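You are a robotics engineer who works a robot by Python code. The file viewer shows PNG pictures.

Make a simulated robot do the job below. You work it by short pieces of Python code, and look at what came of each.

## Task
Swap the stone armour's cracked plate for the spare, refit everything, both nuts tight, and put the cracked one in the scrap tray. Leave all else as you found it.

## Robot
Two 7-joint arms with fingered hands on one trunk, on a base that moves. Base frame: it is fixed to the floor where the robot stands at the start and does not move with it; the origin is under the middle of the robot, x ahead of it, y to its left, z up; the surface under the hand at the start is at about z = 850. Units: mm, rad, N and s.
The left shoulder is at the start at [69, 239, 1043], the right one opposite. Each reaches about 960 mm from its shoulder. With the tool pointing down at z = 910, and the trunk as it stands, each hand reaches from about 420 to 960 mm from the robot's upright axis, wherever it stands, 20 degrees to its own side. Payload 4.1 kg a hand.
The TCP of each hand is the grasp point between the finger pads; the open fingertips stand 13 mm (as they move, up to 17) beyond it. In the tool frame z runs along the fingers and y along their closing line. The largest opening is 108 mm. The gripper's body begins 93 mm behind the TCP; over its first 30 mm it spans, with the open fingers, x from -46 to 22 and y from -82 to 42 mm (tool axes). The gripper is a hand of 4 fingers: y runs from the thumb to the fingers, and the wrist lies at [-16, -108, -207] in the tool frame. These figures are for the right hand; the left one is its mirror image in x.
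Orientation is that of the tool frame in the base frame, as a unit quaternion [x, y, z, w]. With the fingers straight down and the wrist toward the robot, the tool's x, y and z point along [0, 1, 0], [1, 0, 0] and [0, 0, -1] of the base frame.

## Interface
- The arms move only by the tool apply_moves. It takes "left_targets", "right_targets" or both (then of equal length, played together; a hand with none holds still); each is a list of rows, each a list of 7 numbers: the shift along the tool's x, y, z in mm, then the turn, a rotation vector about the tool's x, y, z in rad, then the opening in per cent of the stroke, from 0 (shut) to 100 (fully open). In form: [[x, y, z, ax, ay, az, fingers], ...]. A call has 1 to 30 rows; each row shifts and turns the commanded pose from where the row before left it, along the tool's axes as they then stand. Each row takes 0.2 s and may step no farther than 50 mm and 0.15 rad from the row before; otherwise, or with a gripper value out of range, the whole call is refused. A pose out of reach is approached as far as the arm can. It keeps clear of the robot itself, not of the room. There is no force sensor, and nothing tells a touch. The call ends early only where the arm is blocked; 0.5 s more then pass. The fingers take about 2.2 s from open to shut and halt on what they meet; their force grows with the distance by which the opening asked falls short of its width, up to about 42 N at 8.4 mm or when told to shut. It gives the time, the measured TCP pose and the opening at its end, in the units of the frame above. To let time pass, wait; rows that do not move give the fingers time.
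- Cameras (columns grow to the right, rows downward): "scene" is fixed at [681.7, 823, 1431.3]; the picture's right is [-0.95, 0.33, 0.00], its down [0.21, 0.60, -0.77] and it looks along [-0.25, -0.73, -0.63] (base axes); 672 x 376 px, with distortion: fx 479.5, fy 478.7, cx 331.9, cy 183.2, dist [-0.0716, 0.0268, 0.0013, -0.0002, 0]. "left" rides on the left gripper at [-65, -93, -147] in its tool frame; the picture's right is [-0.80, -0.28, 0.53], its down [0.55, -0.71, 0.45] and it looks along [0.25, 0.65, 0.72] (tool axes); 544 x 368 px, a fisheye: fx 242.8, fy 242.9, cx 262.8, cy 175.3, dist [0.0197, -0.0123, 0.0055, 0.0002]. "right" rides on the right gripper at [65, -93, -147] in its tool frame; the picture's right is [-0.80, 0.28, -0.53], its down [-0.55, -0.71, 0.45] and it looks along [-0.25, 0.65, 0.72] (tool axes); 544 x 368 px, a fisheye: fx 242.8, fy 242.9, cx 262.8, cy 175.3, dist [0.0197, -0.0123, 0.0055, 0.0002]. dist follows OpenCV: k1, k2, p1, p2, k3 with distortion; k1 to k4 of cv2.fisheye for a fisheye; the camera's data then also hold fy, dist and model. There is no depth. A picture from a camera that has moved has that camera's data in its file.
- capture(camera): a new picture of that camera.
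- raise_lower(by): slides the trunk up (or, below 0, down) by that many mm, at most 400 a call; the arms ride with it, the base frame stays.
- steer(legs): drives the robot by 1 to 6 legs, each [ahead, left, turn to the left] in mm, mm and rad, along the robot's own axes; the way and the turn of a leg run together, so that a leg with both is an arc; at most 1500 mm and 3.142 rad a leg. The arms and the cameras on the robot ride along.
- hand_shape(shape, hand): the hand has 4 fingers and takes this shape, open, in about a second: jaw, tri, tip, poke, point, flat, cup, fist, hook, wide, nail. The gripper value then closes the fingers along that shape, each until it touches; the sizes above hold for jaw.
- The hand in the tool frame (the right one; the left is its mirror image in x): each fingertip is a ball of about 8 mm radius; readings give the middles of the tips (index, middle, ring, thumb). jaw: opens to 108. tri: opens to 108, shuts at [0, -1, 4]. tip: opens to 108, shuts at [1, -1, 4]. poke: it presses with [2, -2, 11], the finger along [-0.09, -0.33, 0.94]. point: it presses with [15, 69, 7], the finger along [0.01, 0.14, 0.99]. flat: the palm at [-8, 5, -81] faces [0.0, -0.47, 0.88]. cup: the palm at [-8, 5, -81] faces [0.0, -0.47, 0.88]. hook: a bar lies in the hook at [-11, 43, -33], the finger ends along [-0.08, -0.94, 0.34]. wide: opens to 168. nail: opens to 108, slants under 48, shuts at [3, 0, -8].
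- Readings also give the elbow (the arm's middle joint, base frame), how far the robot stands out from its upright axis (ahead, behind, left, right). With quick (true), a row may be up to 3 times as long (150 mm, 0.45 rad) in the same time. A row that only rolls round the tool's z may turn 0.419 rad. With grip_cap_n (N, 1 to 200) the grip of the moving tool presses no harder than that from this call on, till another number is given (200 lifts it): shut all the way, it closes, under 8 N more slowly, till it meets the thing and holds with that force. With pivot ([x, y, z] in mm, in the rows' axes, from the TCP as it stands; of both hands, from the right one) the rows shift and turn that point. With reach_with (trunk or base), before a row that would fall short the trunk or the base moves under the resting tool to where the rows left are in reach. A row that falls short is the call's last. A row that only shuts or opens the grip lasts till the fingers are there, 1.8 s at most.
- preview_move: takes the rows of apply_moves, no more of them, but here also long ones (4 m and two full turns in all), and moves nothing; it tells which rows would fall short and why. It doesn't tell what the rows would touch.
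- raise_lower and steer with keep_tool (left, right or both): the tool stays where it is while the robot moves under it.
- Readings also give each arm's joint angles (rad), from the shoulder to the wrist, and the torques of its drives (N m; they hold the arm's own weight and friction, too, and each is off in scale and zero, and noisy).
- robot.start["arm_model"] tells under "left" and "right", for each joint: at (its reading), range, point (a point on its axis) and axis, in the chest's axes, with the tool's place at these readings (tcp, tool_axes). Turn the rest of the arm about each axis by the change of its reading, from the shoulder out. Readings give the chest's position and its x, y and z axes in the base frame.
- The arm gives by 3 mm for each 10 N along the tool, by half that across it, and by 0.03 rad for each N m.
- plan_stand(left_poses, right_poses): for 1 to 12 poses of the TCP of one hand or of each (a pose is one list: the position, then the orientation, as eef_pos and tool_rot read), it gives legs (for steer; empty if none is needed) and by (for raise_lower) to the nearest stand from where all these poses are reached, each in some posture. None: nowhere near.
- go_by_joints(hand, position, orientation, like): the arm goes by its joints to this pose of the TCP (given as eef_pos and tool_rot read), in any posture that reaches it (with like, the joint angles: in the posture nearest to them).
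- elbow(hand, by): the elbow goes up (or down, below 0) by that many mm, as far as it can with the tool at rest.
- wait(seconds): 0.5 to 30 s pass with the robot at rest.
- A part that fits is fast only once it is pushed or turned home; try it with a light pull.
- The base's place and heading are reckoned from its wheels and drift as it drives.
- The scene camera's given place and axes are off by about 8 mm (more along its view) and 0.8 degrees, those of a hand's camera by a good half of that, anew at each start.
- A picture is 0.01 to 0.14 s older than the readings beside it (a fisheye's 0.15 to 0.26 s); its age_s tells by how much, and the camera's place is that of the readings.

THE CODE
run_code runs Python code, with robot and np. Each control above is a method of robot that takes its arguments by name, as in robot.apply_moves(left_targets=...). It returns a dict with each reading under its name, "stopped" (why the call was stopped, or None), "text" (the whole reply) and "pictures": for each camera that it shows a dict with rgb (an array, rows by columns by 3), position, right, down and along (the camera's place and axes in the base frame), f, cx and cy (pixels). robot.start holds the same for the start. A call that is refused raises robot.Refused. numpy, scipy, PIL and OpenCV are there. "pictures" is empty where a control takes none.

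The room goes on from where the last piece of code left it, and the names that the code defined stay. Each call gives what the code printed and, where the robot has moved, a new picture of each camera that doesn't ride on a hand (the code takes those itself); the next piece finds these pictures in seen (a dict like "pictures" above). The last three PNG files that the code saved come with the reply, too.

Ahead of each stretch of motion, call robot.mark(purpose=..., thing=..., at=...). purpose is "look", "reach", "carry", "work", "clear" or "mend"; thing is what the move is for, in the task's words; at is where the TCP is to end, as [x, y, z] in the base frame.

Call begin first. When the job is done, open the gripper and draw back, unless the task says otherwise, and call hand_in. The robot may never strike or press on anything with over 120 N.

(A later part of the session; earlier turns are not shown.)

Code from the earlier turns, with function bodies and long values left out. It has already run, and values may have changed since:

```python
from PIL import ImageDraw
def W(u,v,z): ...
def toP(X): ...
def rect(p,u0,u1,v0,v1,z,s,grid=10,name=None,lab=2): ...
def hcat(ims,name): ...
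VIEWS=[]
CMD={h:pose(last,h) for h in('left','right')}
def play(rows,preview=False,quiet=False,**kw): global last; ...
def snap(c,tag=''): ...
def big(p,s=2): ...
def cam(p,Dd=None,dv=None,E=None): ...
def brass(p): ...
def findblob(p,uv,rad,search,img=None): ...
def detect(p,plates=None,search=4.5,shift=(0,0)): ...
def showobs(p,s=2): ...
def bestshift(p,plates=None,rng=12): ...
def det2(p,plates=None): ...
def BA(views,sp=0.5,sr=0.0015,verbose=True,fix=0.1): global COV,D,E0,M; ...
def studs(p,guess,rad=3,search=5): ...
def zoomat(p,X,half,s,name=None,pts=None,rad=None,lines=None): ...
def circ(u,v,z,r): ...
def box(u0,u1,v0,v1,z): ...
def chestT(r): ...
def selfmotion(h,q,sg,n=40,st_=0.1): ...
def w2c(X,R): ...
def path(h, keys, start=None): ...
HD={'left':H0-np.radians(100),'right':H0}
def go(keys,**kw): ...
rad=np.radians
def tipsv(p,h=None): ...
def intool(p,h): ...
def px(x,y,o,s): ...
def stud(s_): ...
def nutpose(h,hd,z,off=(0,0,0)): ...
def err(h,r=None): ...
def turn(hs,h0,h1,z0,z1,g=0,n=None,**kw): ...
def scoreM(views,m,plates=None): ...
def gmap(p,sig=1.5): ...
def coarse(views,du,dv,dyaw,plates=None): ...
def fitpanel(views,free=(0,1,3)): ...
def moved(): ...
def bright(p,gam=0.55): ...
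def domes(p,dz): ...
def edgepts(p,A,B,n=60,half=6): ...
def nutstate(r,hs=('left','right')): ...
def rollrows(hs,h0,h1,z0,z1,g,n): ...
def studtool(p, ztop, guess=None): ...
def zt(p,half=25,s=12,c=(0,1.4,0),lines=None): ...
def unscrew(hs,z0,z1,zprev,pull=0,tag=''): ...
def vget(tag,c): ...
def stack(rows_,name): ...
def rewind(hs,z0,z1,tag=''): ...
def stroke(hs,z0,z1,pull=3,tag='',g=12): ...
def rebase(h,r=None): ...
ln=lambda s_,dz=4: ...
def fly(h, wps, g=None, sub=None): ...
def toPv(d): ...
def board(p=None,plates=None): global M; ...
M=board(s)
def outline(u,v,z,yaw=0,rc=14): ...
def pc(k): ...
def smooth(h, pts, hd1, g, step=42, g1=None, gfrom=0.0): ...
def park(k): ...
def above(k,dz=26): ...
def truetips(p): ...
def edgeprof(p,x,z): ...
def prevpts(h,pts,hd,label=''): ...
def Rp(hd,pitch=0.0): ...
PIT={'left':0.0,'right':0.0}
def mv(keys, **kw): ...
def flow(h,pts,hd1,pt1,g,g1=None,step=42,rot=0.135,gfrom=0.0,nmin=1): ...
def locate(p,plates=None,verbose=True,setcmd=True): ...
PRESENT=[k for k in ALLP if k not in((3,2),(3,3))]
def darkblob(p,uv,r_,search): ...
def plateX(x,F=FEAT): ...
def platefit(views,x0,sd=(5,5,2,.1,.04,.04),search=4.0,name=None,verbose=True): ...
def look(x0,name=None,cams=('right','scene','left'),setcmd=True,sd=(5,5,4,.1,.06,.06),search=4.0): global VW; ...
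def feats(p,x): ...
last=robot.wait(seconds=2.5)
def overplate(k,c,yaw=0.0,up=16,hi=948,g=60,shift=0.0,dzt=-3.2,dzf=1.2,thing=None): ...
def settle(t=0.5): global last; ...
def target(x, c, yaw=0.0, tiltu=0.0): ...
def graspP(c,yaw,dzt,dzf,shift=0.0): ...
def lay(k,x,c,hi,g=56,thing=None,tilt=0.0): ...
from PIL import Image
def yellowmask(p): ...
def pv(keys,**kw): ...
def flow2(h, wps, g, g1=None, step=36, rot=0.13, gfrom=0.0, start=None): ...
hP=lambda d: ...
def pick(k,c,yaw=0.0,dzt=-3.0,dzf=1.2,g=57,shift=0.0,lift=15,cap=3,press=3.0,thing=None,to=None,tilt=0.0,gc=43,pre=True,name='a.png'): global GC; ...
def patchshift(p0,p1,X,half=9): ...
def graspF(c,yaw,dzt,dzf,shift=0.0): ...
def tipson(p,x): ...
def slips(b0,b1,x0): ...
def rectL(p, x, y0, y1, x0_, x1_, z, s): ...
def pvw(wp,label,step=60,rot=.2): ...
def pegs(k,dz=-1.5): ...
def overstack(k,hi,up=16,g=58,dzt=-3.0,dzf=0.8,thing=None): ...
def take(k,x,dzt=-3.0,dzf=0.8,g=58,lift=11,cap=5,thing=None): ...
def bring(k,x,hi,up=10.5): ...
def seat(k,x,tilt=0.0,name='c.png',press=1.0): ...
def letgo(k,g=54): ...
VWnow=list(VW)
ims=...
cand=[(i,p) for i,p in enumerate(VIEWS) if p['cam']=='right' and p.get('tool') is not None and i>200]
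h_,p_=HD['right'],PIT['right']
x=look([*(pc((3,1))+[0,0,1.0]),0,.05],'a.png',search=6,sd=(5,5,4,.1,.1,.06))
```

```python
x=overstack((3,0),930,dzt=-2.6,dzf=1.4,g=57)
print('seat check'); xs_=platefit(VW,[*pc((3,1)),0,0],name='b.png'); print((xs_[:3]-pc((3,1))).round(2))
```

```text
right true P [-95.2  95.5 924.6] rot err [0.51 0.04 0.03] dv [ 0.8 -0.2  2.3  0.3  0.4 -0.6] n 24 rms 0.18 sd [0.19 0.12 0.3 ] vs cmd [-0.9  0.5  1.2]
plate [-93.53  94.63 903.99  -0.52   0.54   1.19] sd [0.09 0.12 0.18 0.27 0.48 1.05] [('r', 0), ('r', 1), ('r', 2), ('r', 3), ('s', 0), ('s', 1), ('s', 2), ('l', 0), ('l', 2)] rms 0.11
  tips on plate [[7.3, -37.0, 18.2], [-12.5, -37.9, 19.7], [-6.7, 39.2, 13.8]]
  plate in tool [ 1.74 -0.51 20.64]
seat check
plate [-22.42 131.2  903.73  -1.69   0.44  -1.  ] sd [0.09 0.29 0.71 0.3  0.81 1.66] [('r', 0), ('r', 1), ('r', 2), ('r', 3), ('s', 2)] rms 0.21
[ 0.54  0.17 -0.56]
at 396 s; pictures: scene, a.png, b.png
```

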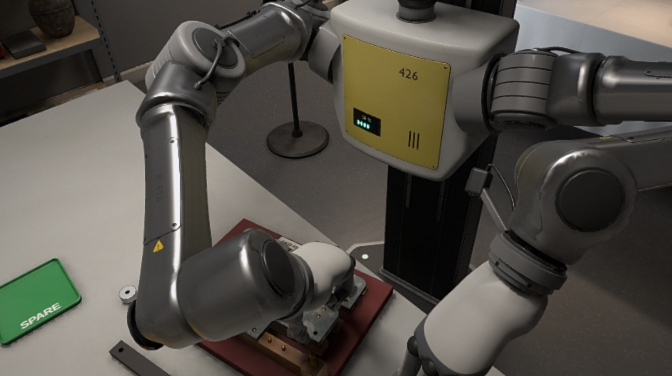

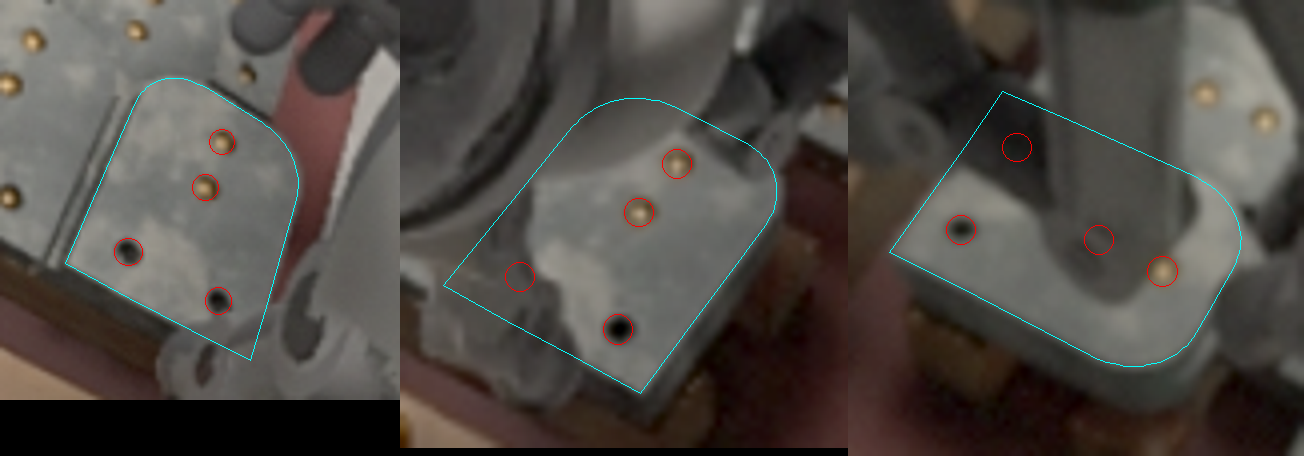

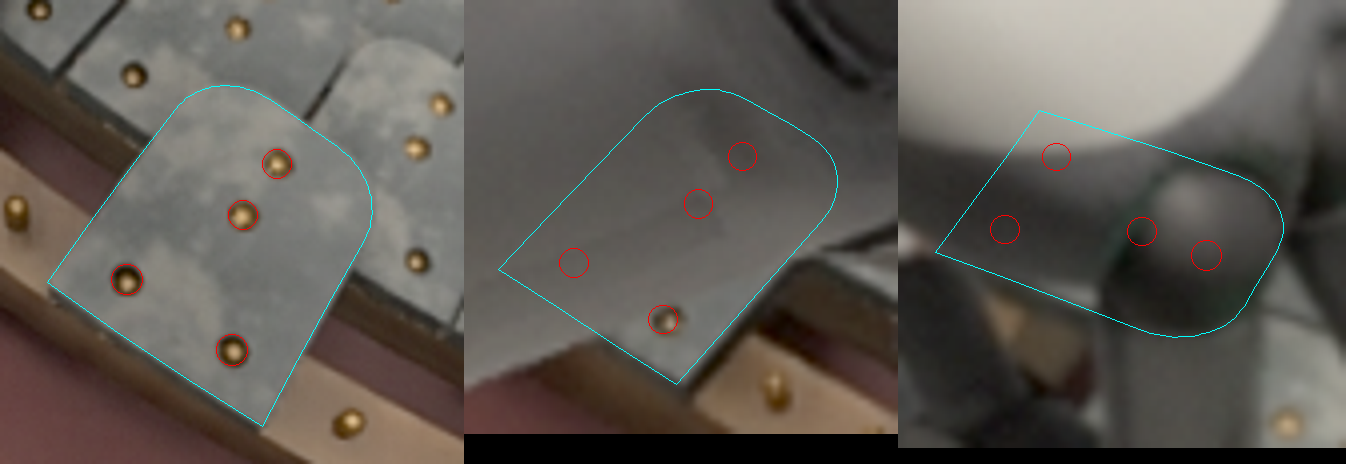

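```python
def pegstrip(p,row,u0,u1,z,s=10):
    v0=pc((row,0))[1]+19
    im=rect(cam(bright(p,.6)),u0,u1,v0-8,v0+8,z,s,grid=0); d=ImageDraw.Draw(im)
    for j in range(5-row%2):
        for s_ in (-1,1):
            u=pc((row,j))[0]+s_*11; a_,b_=(u-u0)*s-.5,8*s-.5
            d.ellipse([a_-2.2*s,b_-2.2*s,a_+2.2*s,b_+2.2*s],outline=(255,0,0))
    return im
def vstack(ims,name):
    im=Image.new('RGB',(max(i.width for i in ims),sum(i.height+4 for i in ims))); y=0
    for i in ims: im.paste(i,(0,y)); y+=i.height+4
    im.save(name)
vstack([pegstrip(VIEWS[i],3,-90,45,z) for i,z in [(283,901.5),(298,901.5),(268,901.5),(307,901.5),(207,901.5),(277,901.5)]],'a.png')
vstack([pegstrip(VIEWS[i],2,-90,45,z) for i,z in [(268,893.2),(271,893.2),(277,893.2),(229,893.2)]],'b.png')
```

```text
at 396 s; pictures: a.png, b.png
```

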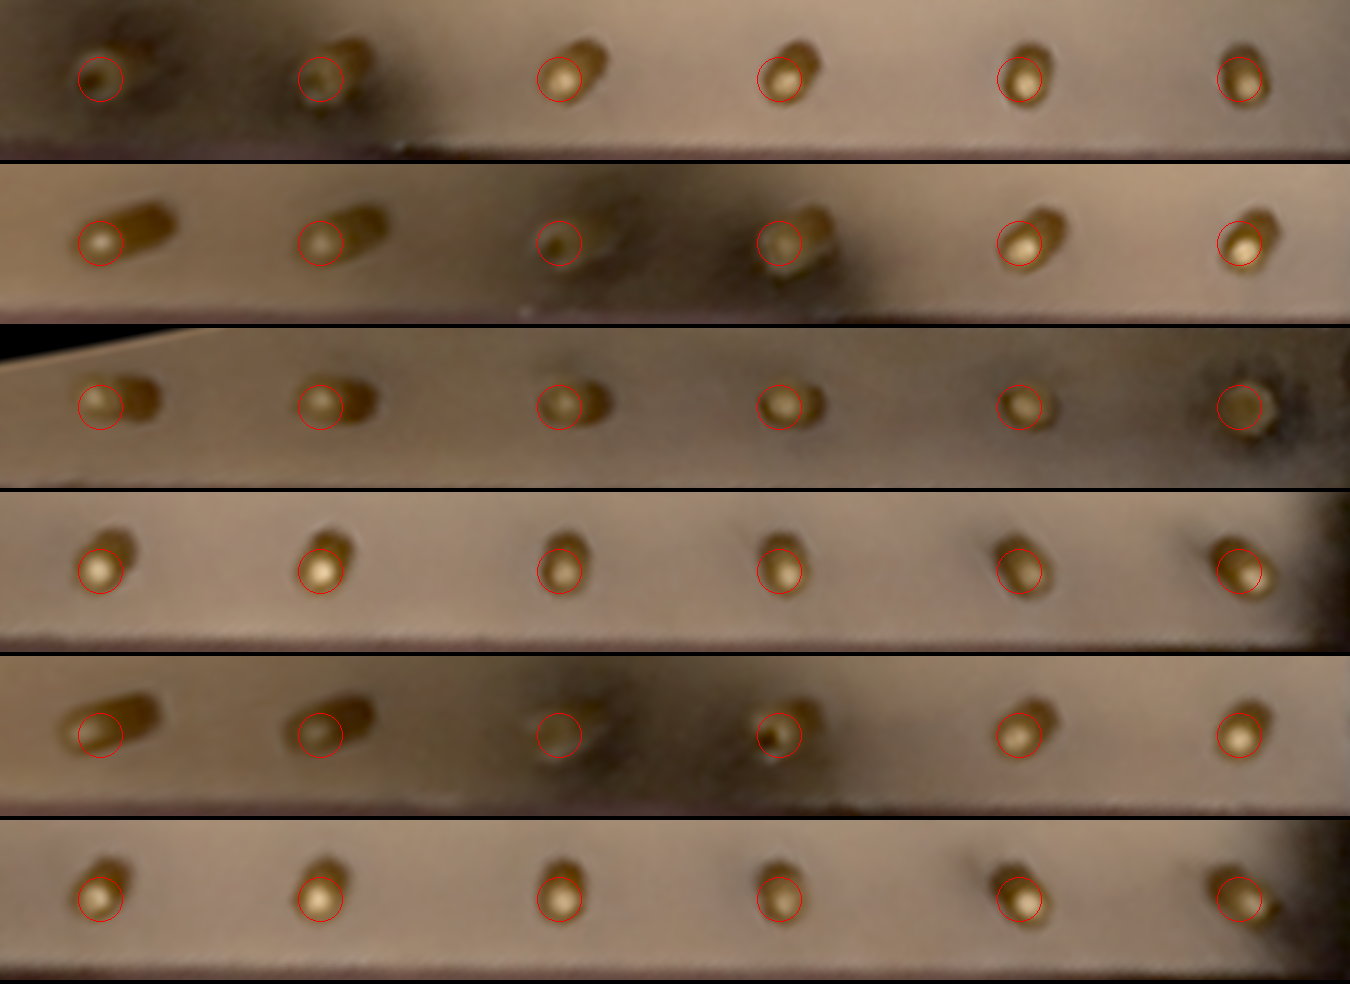

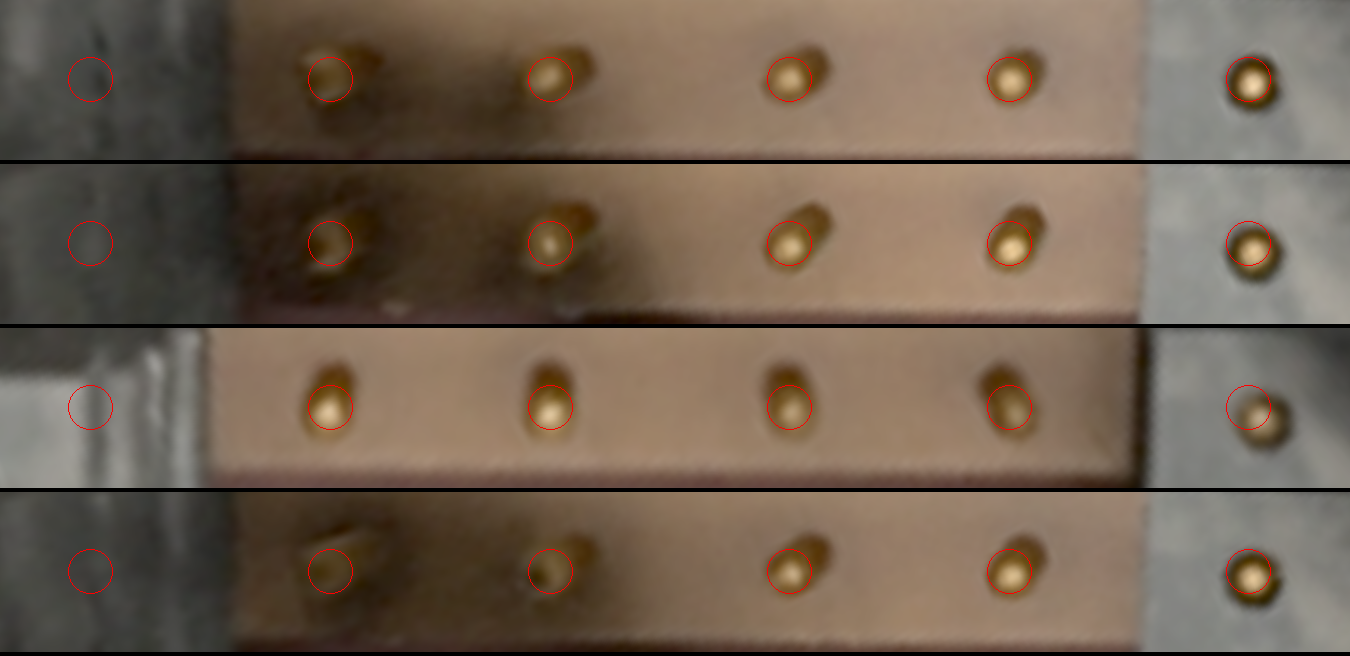

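```python
AIM=np.array([0.45,0.2,0])
def bring(k,x,hi,up=10.0,tilt=0.0):
    c=pc(k)+AIM; t1,hd_,pt_=target(x,c+[0,0,up],0.0,tilt); t0=CMD['right'][0]; zh=hi+(t1[2]-c[2]-up)
    wp=([(np.r_[t0[:2],zh],HD['right'],PIT['right'])] if zh>t0[2]+2 else [])+[(np.r_[t1[:2],max(zh,t0[2])],hd_,pt_),(t1+[0,0,4],hd_,pt_)]
    ks=flow2('right',wp,43,step=24)+[(t1,hd_,pt_,43,1)]
    t=pv({'right':ks})
    if 'every row' not in t: print(t); return
    r=mv({'right':ks},quiet=True); settle()
    x=look([*(c+[0,0,up]),0,tilt],'b.png',search=4)
    if x is not None: print('  off',(x[:3]-pc(k)).round(2))
    return x
def holeoff(k,x):
    Hb=toP(plateX(x,np.array([[-11,19,-8.],[11,19,-8.]]))); c=pc(k)
    return (Hb-(c+np.array([[-11,19,-8.],[11,19,-8.]]))).round(2)
def seat(k,x,tilt=0.0,name='c.png',press=1.0,tol=0.6):
    c=pc(k)+AIM; dzc=-np.sin(tilt)*26
    for it in range(2):
        off=holeoff(k,x)[:,:2]-AIM[:2]; print('  holes',holeoff(k,x).tolist())
        if np.linalg.norm(off,axis=1).max()<tol: break
        t1,hd_,pt_=target(x,c+[0,0,8.3+dzc-.3*it],0.0,tilt)
        r=mv({'right':[(t1,hd_,pt_,43,2)]},quiet=True); settle()
        x=look([*(c+[0,0,8.3+dzc]),0,tilt],'b.png',search=4); print('  off',(x[:3]-pc(k)).round(2))
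    print('  holes',holeoff(k,x).tolist())
    t1,hd_,pt_=target(x,c+[0,0,dzc],0.0,tilt); h0=CMD['right'][0][2]-t1[2]
    r=mv({'right':[(t1+[0,0,h0-4],hd_,pt_,43,2),(t1-[0,0,press],hd_,pt_,43,2)]},quiet=True); settle()
    x=look([*(c+[0,0,dzc+1.5]),0,tilt+.02],name,search=5,sd=(5,5,4,.1,.1,.06))
    if x is not None: print('  off',(x[:3]-pc(k)).round(2))
    return x
x=take((3,0),x,dzt=-2.4,dzf=1.6,lift=18,g=57)
if x is not None and last['right_width']>50: x=bring((3,0),x,923,tilt=rad(-.5)); print(holeoff((3,0),x))
```

```text
grip 53.0 [[9.9, 34.0, 4.1], [-10.5, 34.4, 3.5], [-26.4, -7.3, -63.8], [-3.3, -35.3, 3.1]]
  width 52.6
right true P [-92.9  95.  923.8] rot err [-0.3   0.23  0.34] dv [-0.   0.   1.9  0.3  0.5 -0.7] n 24 rms 0.16 sd [0.18 0.12 0.27] vs cmd [ 0.9  0.1 -1.4]
plate [-93.73  94.28 922.35  -0.76   0.11   1.29] sd [0.1  0.13 0.16 0.3  0.48 1.27] [('r', 0), ('r', 1), ('r', 3), ('s', 1), ('s', 2), ('l', 0), ('l', 2)] rms 0.11
  tips on plate [[10.0, -34.0, -1.2], [-9.3, -34.0, 0.6], [-2.7, 35.6, -4.6]]
  plate in tool [-0.84  0.56  1.49]
right true P [-67.  132.5 915.4] rot err [ 0.14 -0.34 -0.3 ] dv [ 0.3 -0.6  1.   0.2  0.5 -0.7] n 20 rms 0.15 sd [0.25 0.16 0.32] vs cmd [ 0.6  0.6 -0.3]
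plate [-67.68 132.18 914.37  -0.01  -0.97   0.35] sd [0.12 0.16 0.18 0.33 0.48 1.35] [('r', 0), ('r', 1), ('r', 3), ('s', 1), ('s', 2), ('l', 0), ('l', 2)] rms 0.17
  tips on plate [[10.8, -33.6, -0.1], [-9.7, -34.3, -0.1], [-2.8, 35.3, -4.6]]
  plate in tool [-0.65  0.24  1.1 ]
  off [ 1.22  1.15 10.09]
[[1.17 1.02 9.84]
 [1.17 1.01 9.7 ]]
at 402 s; pictures: scene, a.png, b.png
```

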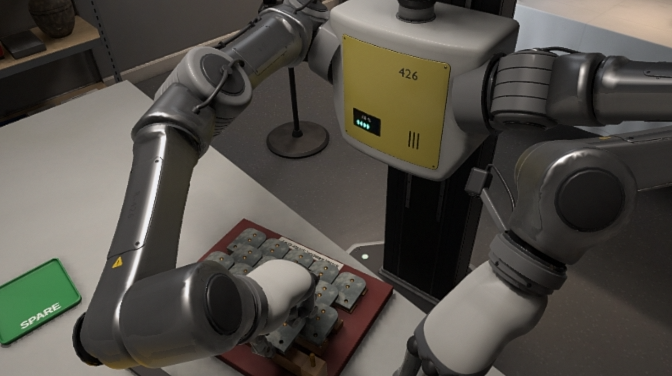

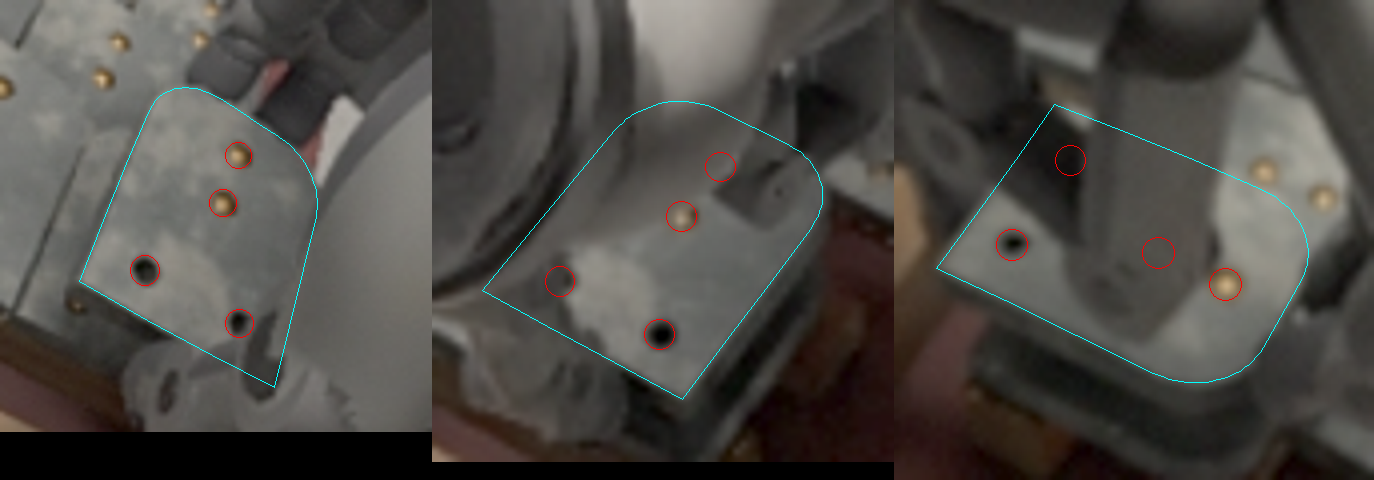

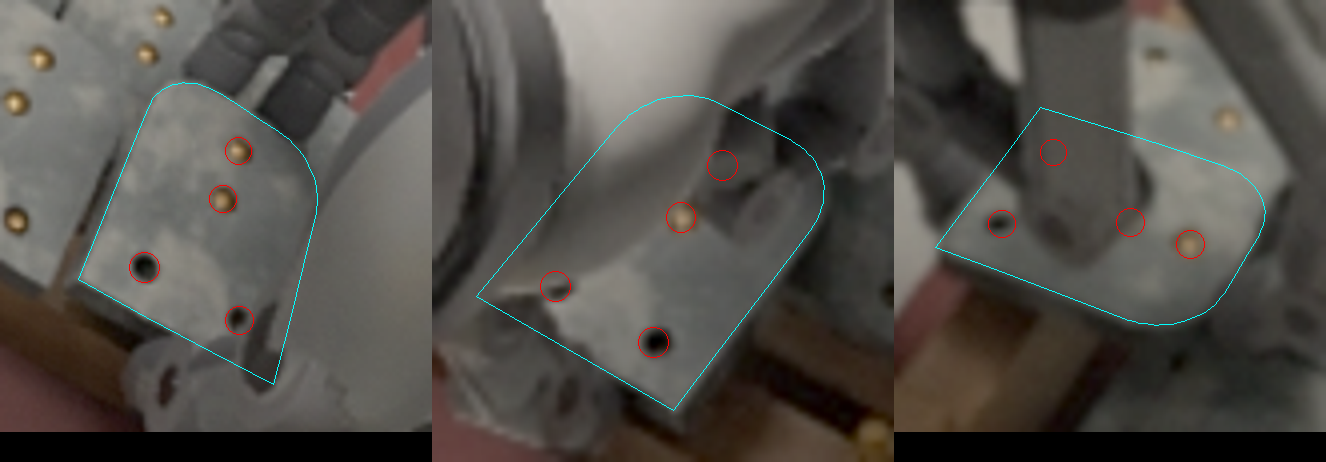

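```python
x=seat((3,0),x,tilt=rad(-0.5))
```

```text
holes [[1.17, 1.02, 9.84], [1.17, 1.01, 9.7]]
right true P [-68.3 131.4 915.4] rot err [-0.08 -0.11 -0.  ] dv [ 0.3 -0.5  1.1  0.4  0.5 -0.7] n 20 rms 0.16 sd [0.25 0.17 0.33] vs cmd [-0.5 -0.2  1.5]
plate [-68.94 130.89 914.36  -0.03  -0.3    0.11] sd [0.12 0.16 0.18 0.33 0.48 1.36] [('r', 0), ('r', 1), ('r', 3), ('s', 1), ('s', 2), ('l', 0), ('l', 2)] rms 0.18
  tips on plate [[10.8, -33.5, -0.1], [-9.7, -34.2, 0.1], [-2.8, 35.4, -4.8]]
  plate in tool [-0.64  0.39  1.03]
  off [-0.04 -0.14 10.08]
  holes [[-0.05, -0.18, 10.01], [-0.05, -0.19, 9.96]]
right true P [-67.4 131.4 912.2] rot err [ 0.16 -0.16  0.03] dv [ 1.  -0.9  0.9  0.4  0.5 -0.7] n 20 rms 0.17 sd [0.25 0.16 0.32] vs cmd [ 0.5 -0.3 -1.3]
plate [-67.91 131.11 911.28  -0.04  -0.65   0.03] sd [0.12 0.16 0.18 0.34 0.49 1.39] [('r', 0), ('r', 1), ('r', 3), ('s', 1), ('s', 2), ('l', 0), ('l', 2)] rms 0.19
  tips on plate [[10.8, -33.7, -0.4], [-9.7, -34.4, -0.2], [-3.0, 35.2, -4.7]]
  plate in tool [-0.56  0.18  0.91]
  off [0.99 0.08 7.  ]
  holes [[1.0, -0.01, 6.79], [1.0, -0.02, 6.78]]
right true P [-68.4 130.9 906.5] rot err [-0.23  0.54 -0.06] dv [ 0.6 -0.3  1.4  0.2  0.5 -0.6] n 20 rms 0.17 sd [0.24 0.15 0.31] vs cmd [-0.5 -0.6  2.1]
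plate [-69.04 130.97 905.86   0.2   -0.07   1.41] sd [0.13 0.17 0.19 0.35 0.53 1.55] [('r', 0), ('r', 1), ('r', 3), ('s', 1), ('s', 2), ('l', 0), ('l', 2)] rms 0.23
  tips on plate [[10.0, -33.7, -0.1], [-9.7, -32.6, -1.4], [-2.6, 34.8, -5.4]]
  plate in tool [-0.63 -0.17  0.67]
  off [-0.14 -0.05  1.58]
at 407 s; pictures: scene, b.png, c.png
```

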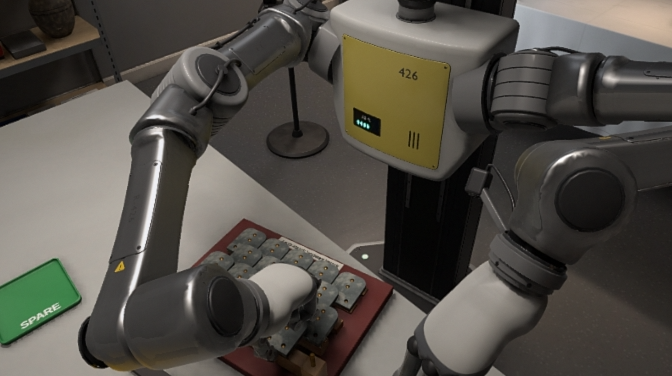

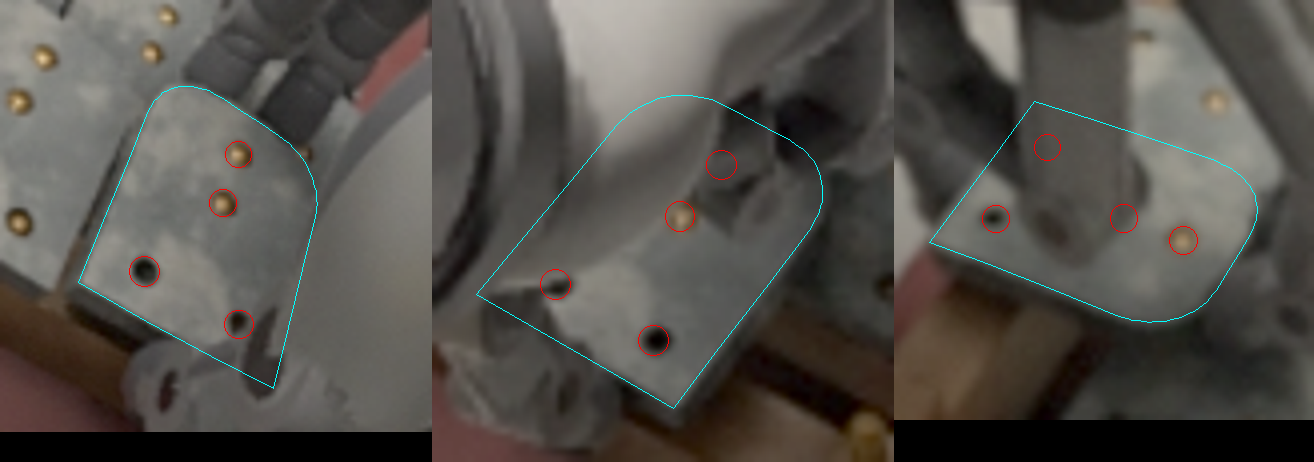

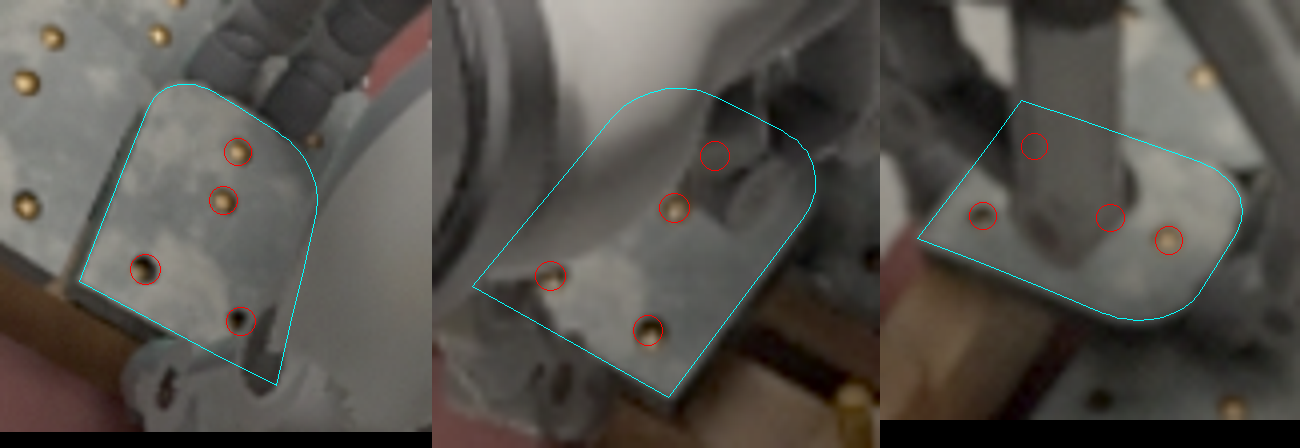

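```python
letgo((3,0),g=56)
PRESENT.append((2,0))
x=overstack((3,2),934,dzt=-2.4,dzf=1.6,g=57)
print('seat check')
for k in [(3,0),(3,1)]:
    xs_=platefit(VW,[*pc(k),0,0],name='b.png' if k==(3,0) else 'c.png'); print(k,(xs_[:3]-pc(k)).round(2))
```

```text
right true P [ 68.7 131.7 930.6] rot err [ 0.24 -0.45  0.27] dv [-0.8 -1.2 -1.   0.1  0.4 -0.4] n 12 rms 0.15 sd [0.29 0.26 0.49] vs cmd [ 0.3 -1.1 -0.6]
plate [ 69.07 132.43 912.07   0.29   0.93  -0.83] sd [0.1  0.12 0.16 0.34 0.5  1.06] [('r', 0), ('r', 1), ('r', 2), ('r', 3), ('s', 0), ('s', 1), ('s', 2), ('l', 0), ('l', 1), ('l', 2), ('l', 3)] rms 0.20
  tips on plate [[10.0, -38.1, 17.6], [-9.9, -38.3, 18.2], [-3.7, 38.1, 12.6]]
  plate in tool [ 0.22 -2.01 18.42]
seat check
plate [-69.28 131.54 904.18   0.42   0.87   0.3 ] sd [0.12 0.1  0.14 0.37 0.49 1.05] [('r', 0), ('r', 1), ('r', 2), ('r', 3), ('s', 0), ('s', 1), ('s', 2), ('s', 3), ('l', 0), ('l', 1), ('l', 2), ('l', 3)] rms 0.18
(3, 0) [-0.38  0.51 -0.11]
plate [-23.14 131.21 904.48  -1.6    1.29  -1.42] sd [0.18 0.12 0.23 0.53 0.72 1.21] [('r', 2), ('s', 0), ('s', 1), ('s', 2), ('s', 3), ('l', 0), ('l', 1), ('l', 2), ('l', 3)] rms 0.12
(3, 1) [-0.17  0.19  0.2 ]
at 410 s; pictures: scene, a.png, b.png, c.png
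```

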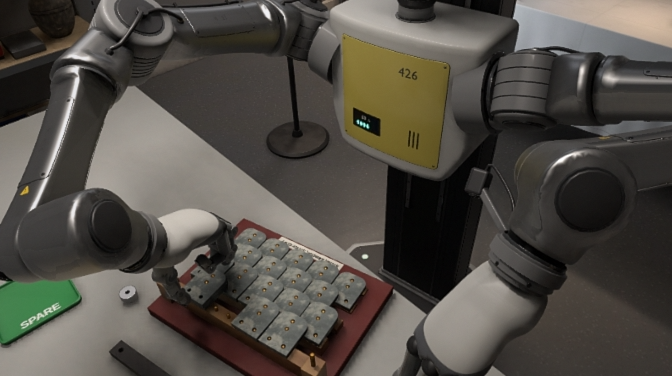

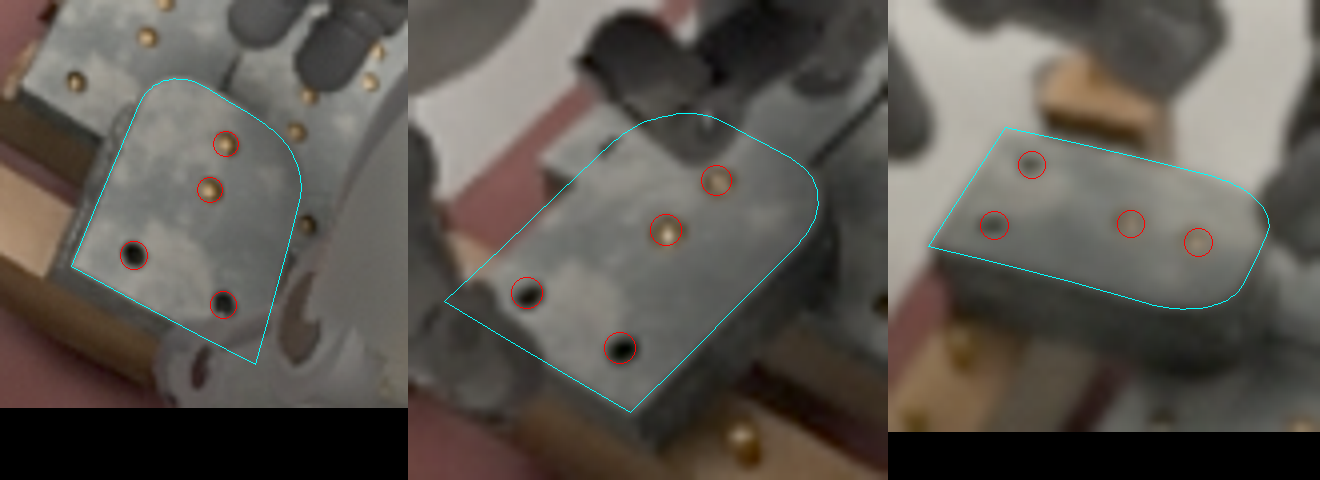

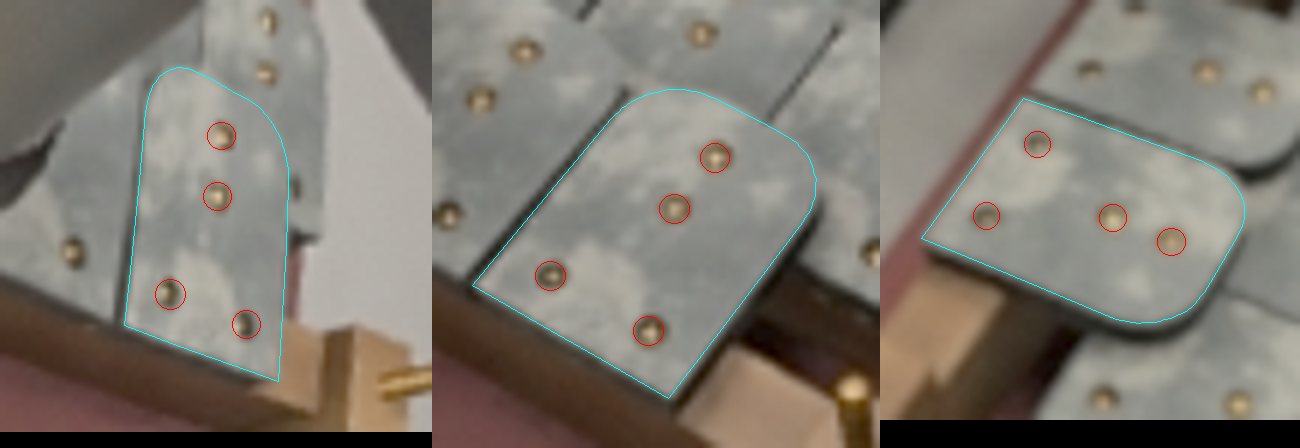

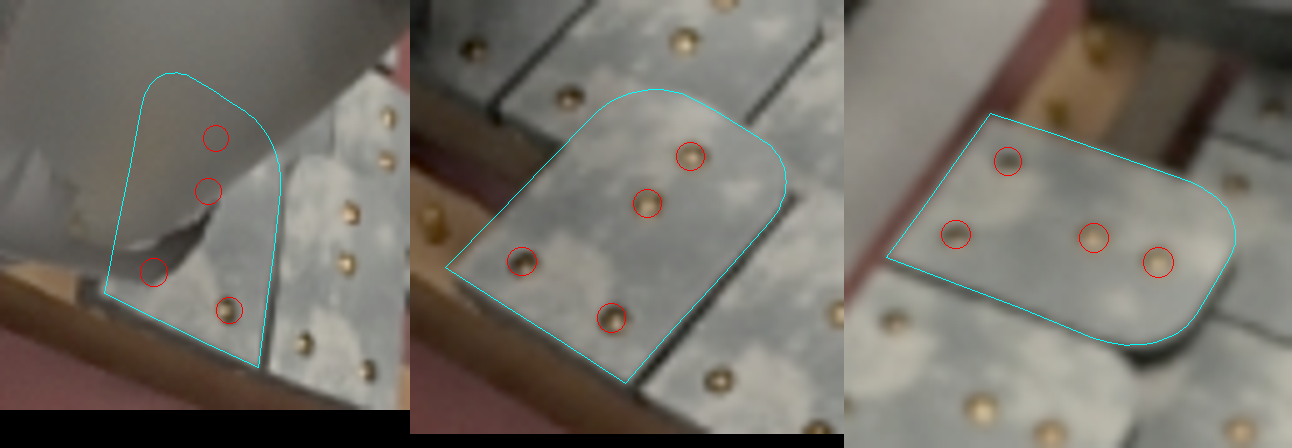

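```python
PRESENT+= [(3,0),(3,1)]
AIM=np.array([0.4,0.1,0])
x=take((3,2),x,dzt=-2.4,dzf=1.4,lift=10,g=57)
if x is not None and last['right_width']>50: x=bring((3,2),x,921,tilt=rad(-.5)); print(holeoff((3,2),x))
```

```text
grip 51.9 [[8.4, 33.2, 3.6], [-10.2, 33.7, 4.0], [-27.2, -6.3, -64.1], [-2.8, -35.3, 2.7]]
  width 52.0
right true P [ 67.7 133.1 924.1] rot err [-0.3  -0.06  0.23] dv [-1.6 -1.8 -1.3  0.1  0.3 -0.2] n 10 rms 0.17 sd [0.27 0.28 0.39] vs cmd [-1.1  0.4 -1.1]
plate [ 68.6  134.21 921.41   0.61   1.28   1.33] sd [0.1  0.12 0.16 0.29 0.45 0.97] [('r', 0), ('r', 1), ('r', 2), ('r', 3), ('s', 0), ('s', 1), ('s', 2), ('s', 3), ('l', 0), ('l', 1), ('l', 3)] rms 0.20
  tips on plate [[8.3, -35.5, 1.3], [-10.8, -35.3, 2.0], [-3.6, 33.8, -3.6]]
  plate in tool [ 0.96 -1.31  2.59]
right true P [ 23.1 131.6 917.3] rot err [ 0.19  0.3  -0.13] dv [-0.6 -0.1 -1.1  0.1  0.5 -0.4] n 12 rms 0.22 sd [0.35 0.32 0.61] vs cmd [0.7 1.5 0.3]
plate [ 23.72 132.05 913.91  -0.04  -0.29   2.17] sd [0.09 0.12 0.15 0.29 0.41 0.87] [('r', 0), ('r', 1), ('r', 2), ('r', 3), ('s', 1), ('s', 2), ('s', 3), ('l', 0), ('l', 1), ('l', 2)] rms 0.13
  tips on plate [[8.5, -34.9, 2.1], [-10.2, -33.7, 2.2], [-3.2, 34.4, -2.9]]
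  plate in tool [ 0.59 -0.78  3.35]
  off [0.76 1.03 9.63]
[[0.47 0.99 9.95]
 [0.46 0.98 9.12]]
at 416 s; pictures: scene, a.png, b.png
```

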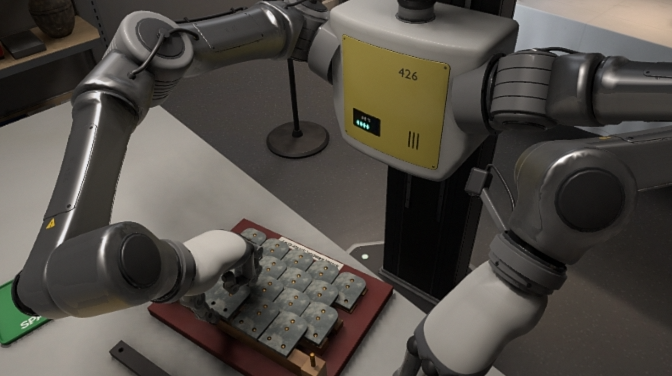

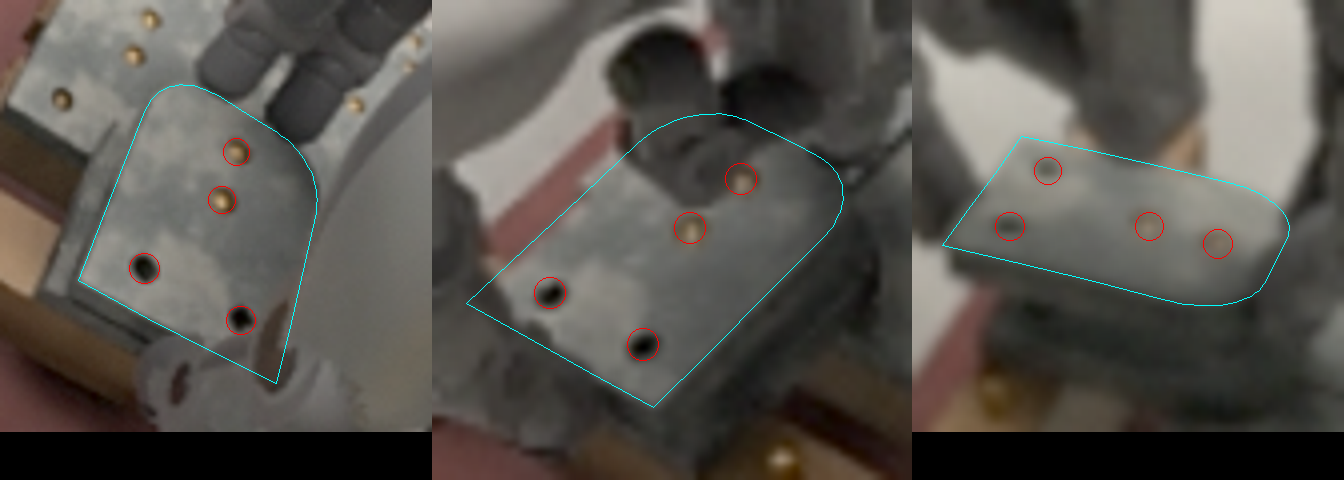

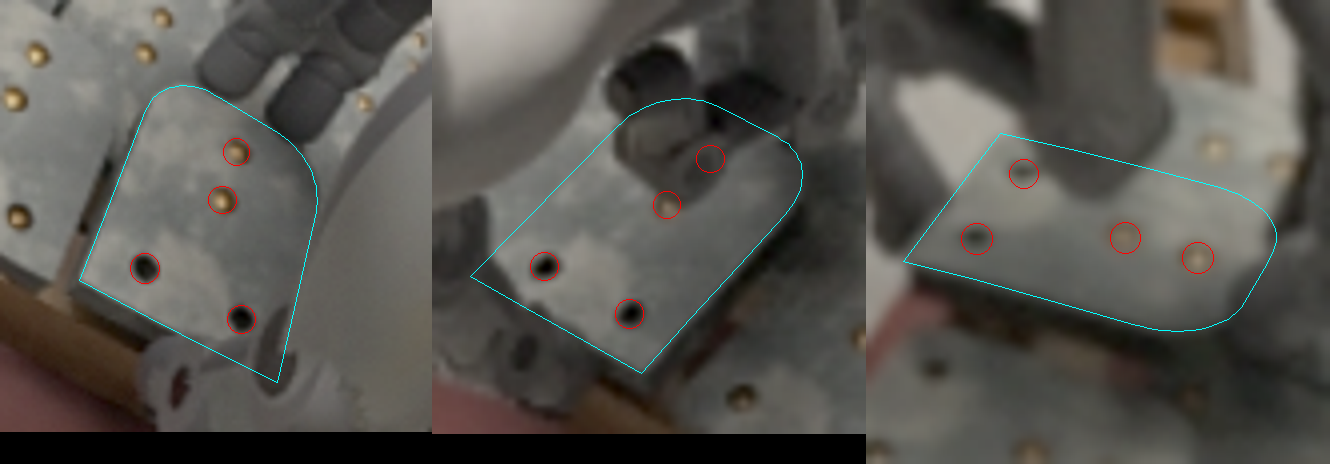

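```python
x=seat((3,2),x,tilt=0.0,tol=0.7)
```

```text
holes [[0.47, 0.99, 9.95], [0.46, 0.98, 9.12]]
right true P [ 23.1 129.1 915.4] rot err [-0.21 -0.31 -0.03] dv [-1.5 -0.9 -1.  -0.1  0.5 -0.4] n 10 rms 0.20 sd [0.51 0.35 0.75] vs cmd [ 0.3 -1.6 -0.6]
plate not seen
Traceback (most recent call last):
  File "code145", line 1, in <module>
    x=seat((3,2),x,tilt=0.0,tol=0.7)
  File "code141", line 22, in seat
    x=look([*(c+[0,0,8.3+dzc]),0,tilt],'b.png',search=4); print('  off',(x[:3]-pc(k)).round(2))
                                                                         ~^^^^
TypeError: 'NoneType' object is not subscriptable
at 418 s; pictures: scene
```

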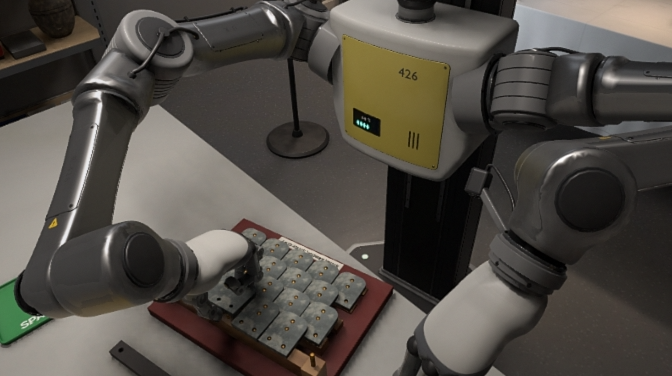

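```python
c=pc((3,2))
hcat([zoomat(bright(VW[0],.65),W(*(c+[0,0,8])),70,4),zoomat(bright(VW[1],.65),W(*(c+[0,0,8])),44,6),zoomat(bright(VW[2],.65),W(*(c+[0,0,8])),44,6)],'a.png')
print(last['right_width'],last['right_fingertips'])
xx=platefit(VW,[c[0],c[1]-1.5,c[2]+8,0,0,0],sd=(5,5,4,.1,.1,.1),search=5,name='b.png')
```

```text
46.8 [[8.5, 31.0, 4.1], [-10.1, 31.9, 4.2], [-26.8, -8.1, -60.3], [-3.3, -31.1, 3.3]]
plate [ 24.45 121.93 907.66   0.1    8.97   0.11] sd [0.58 0.99 1.3  0.34 0.6  0.88] [('r', 0), ('r', 1), ('r', 2), ('r', 3)] rms 0.05
at 418 s; pictures: a.png, b.png
```

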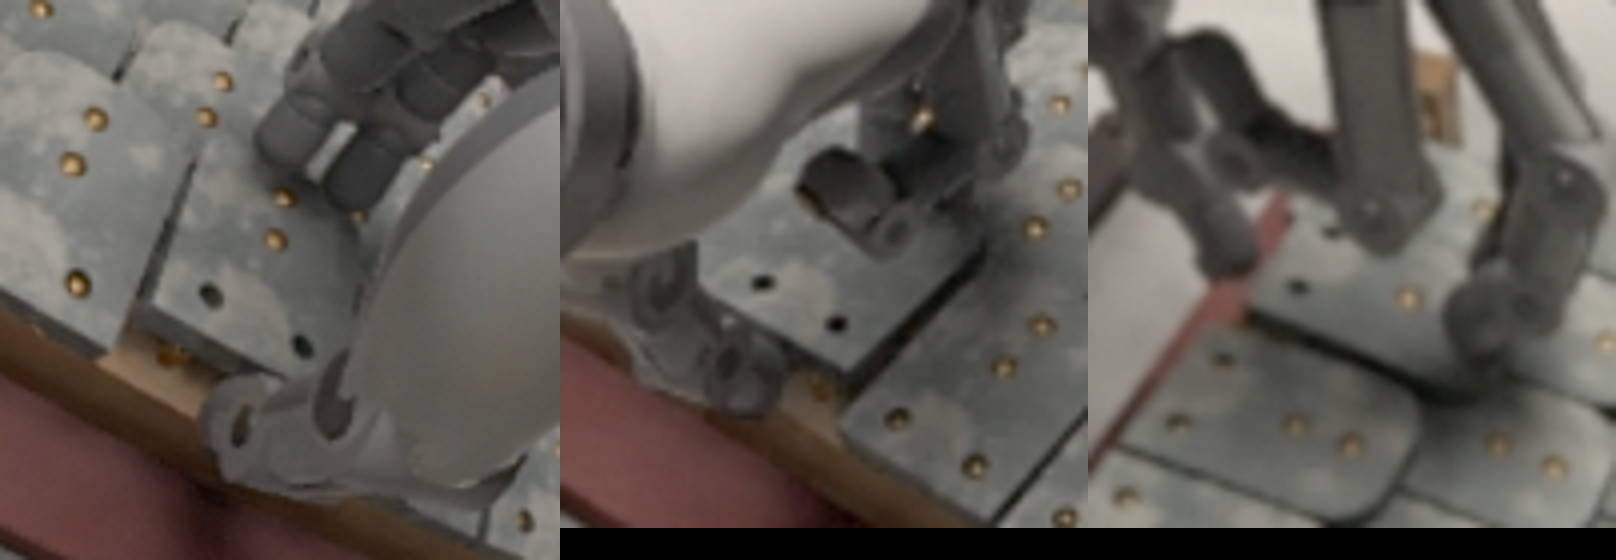

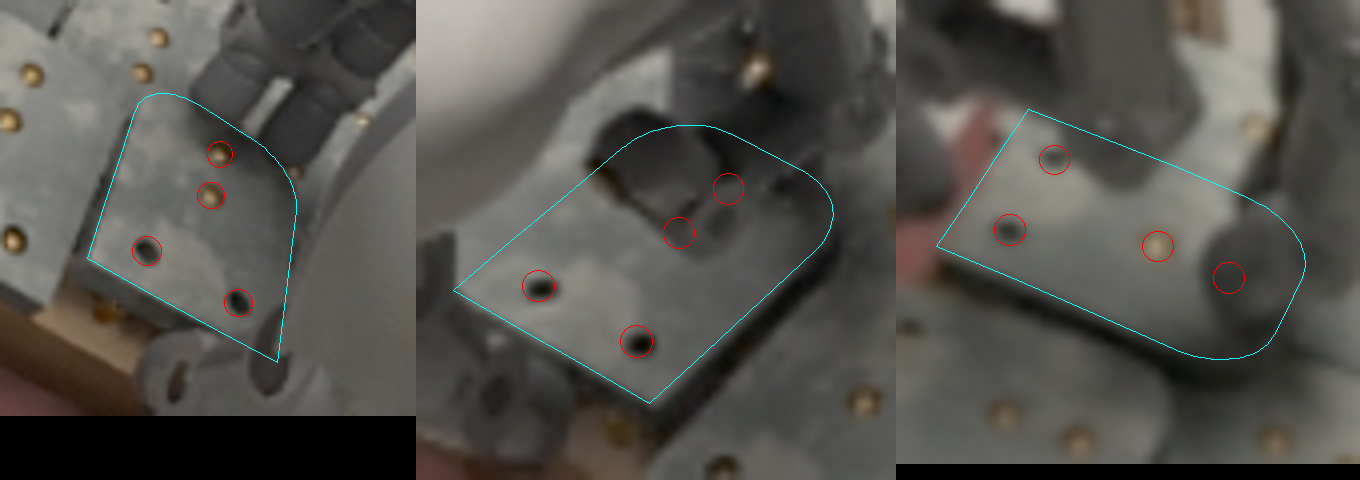

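```python
xx=platefit(VW,xx,sd=(5,5,4,.1,.1,.1),search=4,name='b.png'); print((xx[:3]-c).round(2),holeoff((3,2),xx))
print(toP(truetips(VW[0])).round(1))
```

```text
plate [ 24.28 121.73 907.35   0.34   8.54  -0.11] sd [0.12 0.16 0.21 0.33 0.42 0.84] [('r', 0), ('r', 1), ('r', 2), ('r', 3), ('s', 2), ('s', 3), ('l', 1), ('l', 2)] rms 0.18
[ 1.31 -9.29  3.07] [[ 1.2  -8.38  5.96]
 [ 1.2  -8.25  6.  ]]
[[ 31.5  97.8 914.6]
 [ 12.9  96.9 914.4]
 [ 19.9 159.7 908.9]]
at 418 s; pictures: b.png
```

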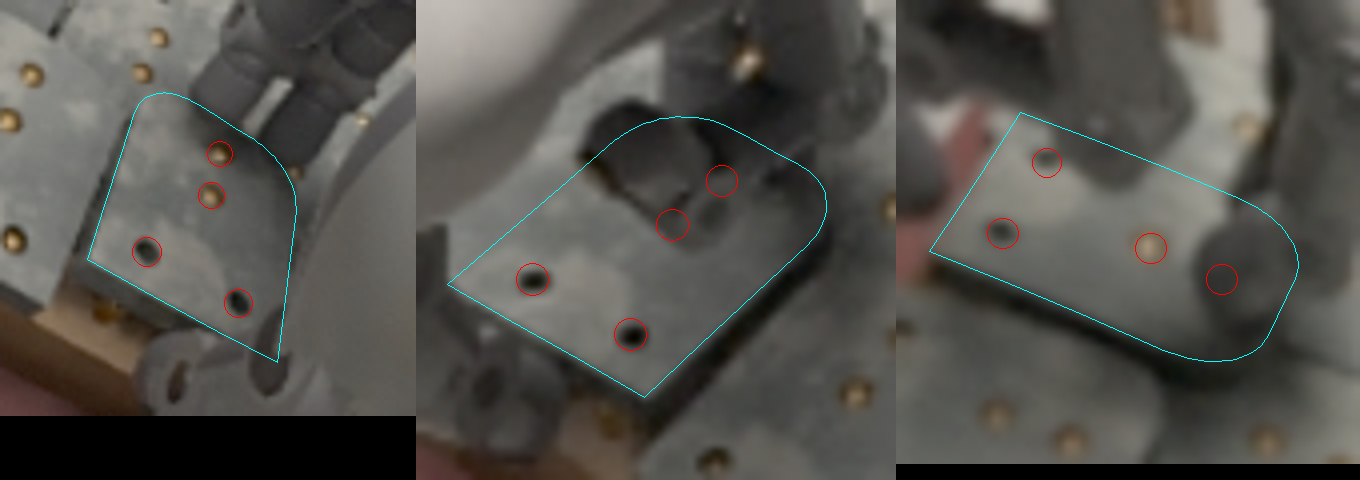

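```python
cT=np.array([c[0]+0.7,130.2,907.9])
X,hd_,pt_=graspP(cT,0.0,0.4,-2.0,0.0); print(toP(X),pt_)
robot.mark(purpose='mend',thing='plate 3 of row 4',at=X.tolist())
t0=CMD['right'][0]
r=play({'right':[[0,0,0,0,0,0,74]]},quiet=True)
r=mv({'right':[(X,hd_,pt_,74,3)]},quiet=True)
r=play({'right':[[0,0,0,0,0,0,45]]},grip_cap_n=3,quiet=True); settle()
print(last['right_width'],last['right_fingertips'])
x=look([*cT,0,rad(8)],'a.png',search=6,sd=(5,5,4,.1,.1,.06)); print((x[:3]-c).round(2),holeoff((3,2),x).tolist())
```

```text
[ 23.37 130.14 910.7 ] 0.017267045068249418
48.3 [[8.9, 32.3, 4.9], [-8.6, 32.0, 3.6], [-27.4, -6.4, -65.0], [-2.0, -30.5, 2.8]]
right true P [ 22.7 130.2 912.8] rot err [-0.07  0.41 -0.25] dv [-0.1 -0.1 -1.7  0.1  0.3 -0.7] n 12 rms 0.19 sd [0.3  0.28 0.59] vs cmd [-0.7  0.1  2.1]
plate [ 23.8  131.5  903.92  -0.08   0.55  -2.12] sd [0.11 0.12 0.18 0.33 0.62 1.54] [('r', 0), ('r', 1), ('r', 3), ('s', 1), ('s', 2), ('l', 0), ('l', 1), ('l', 3)] rms 0.15
  tips on plate [[7.7, -33.5, 3.4], [-9.7, -33.2, 5.5], [-2.8, 29.3, 6.4]]
  plate in tool [ 1.2  -1.17  8.86]
[ 0.83  0.47 -0.36] [[1.16, 0.56, -0.58], [1.14, 0.53, 0.24]]
at 422 s; pictures: scene, a.png
```

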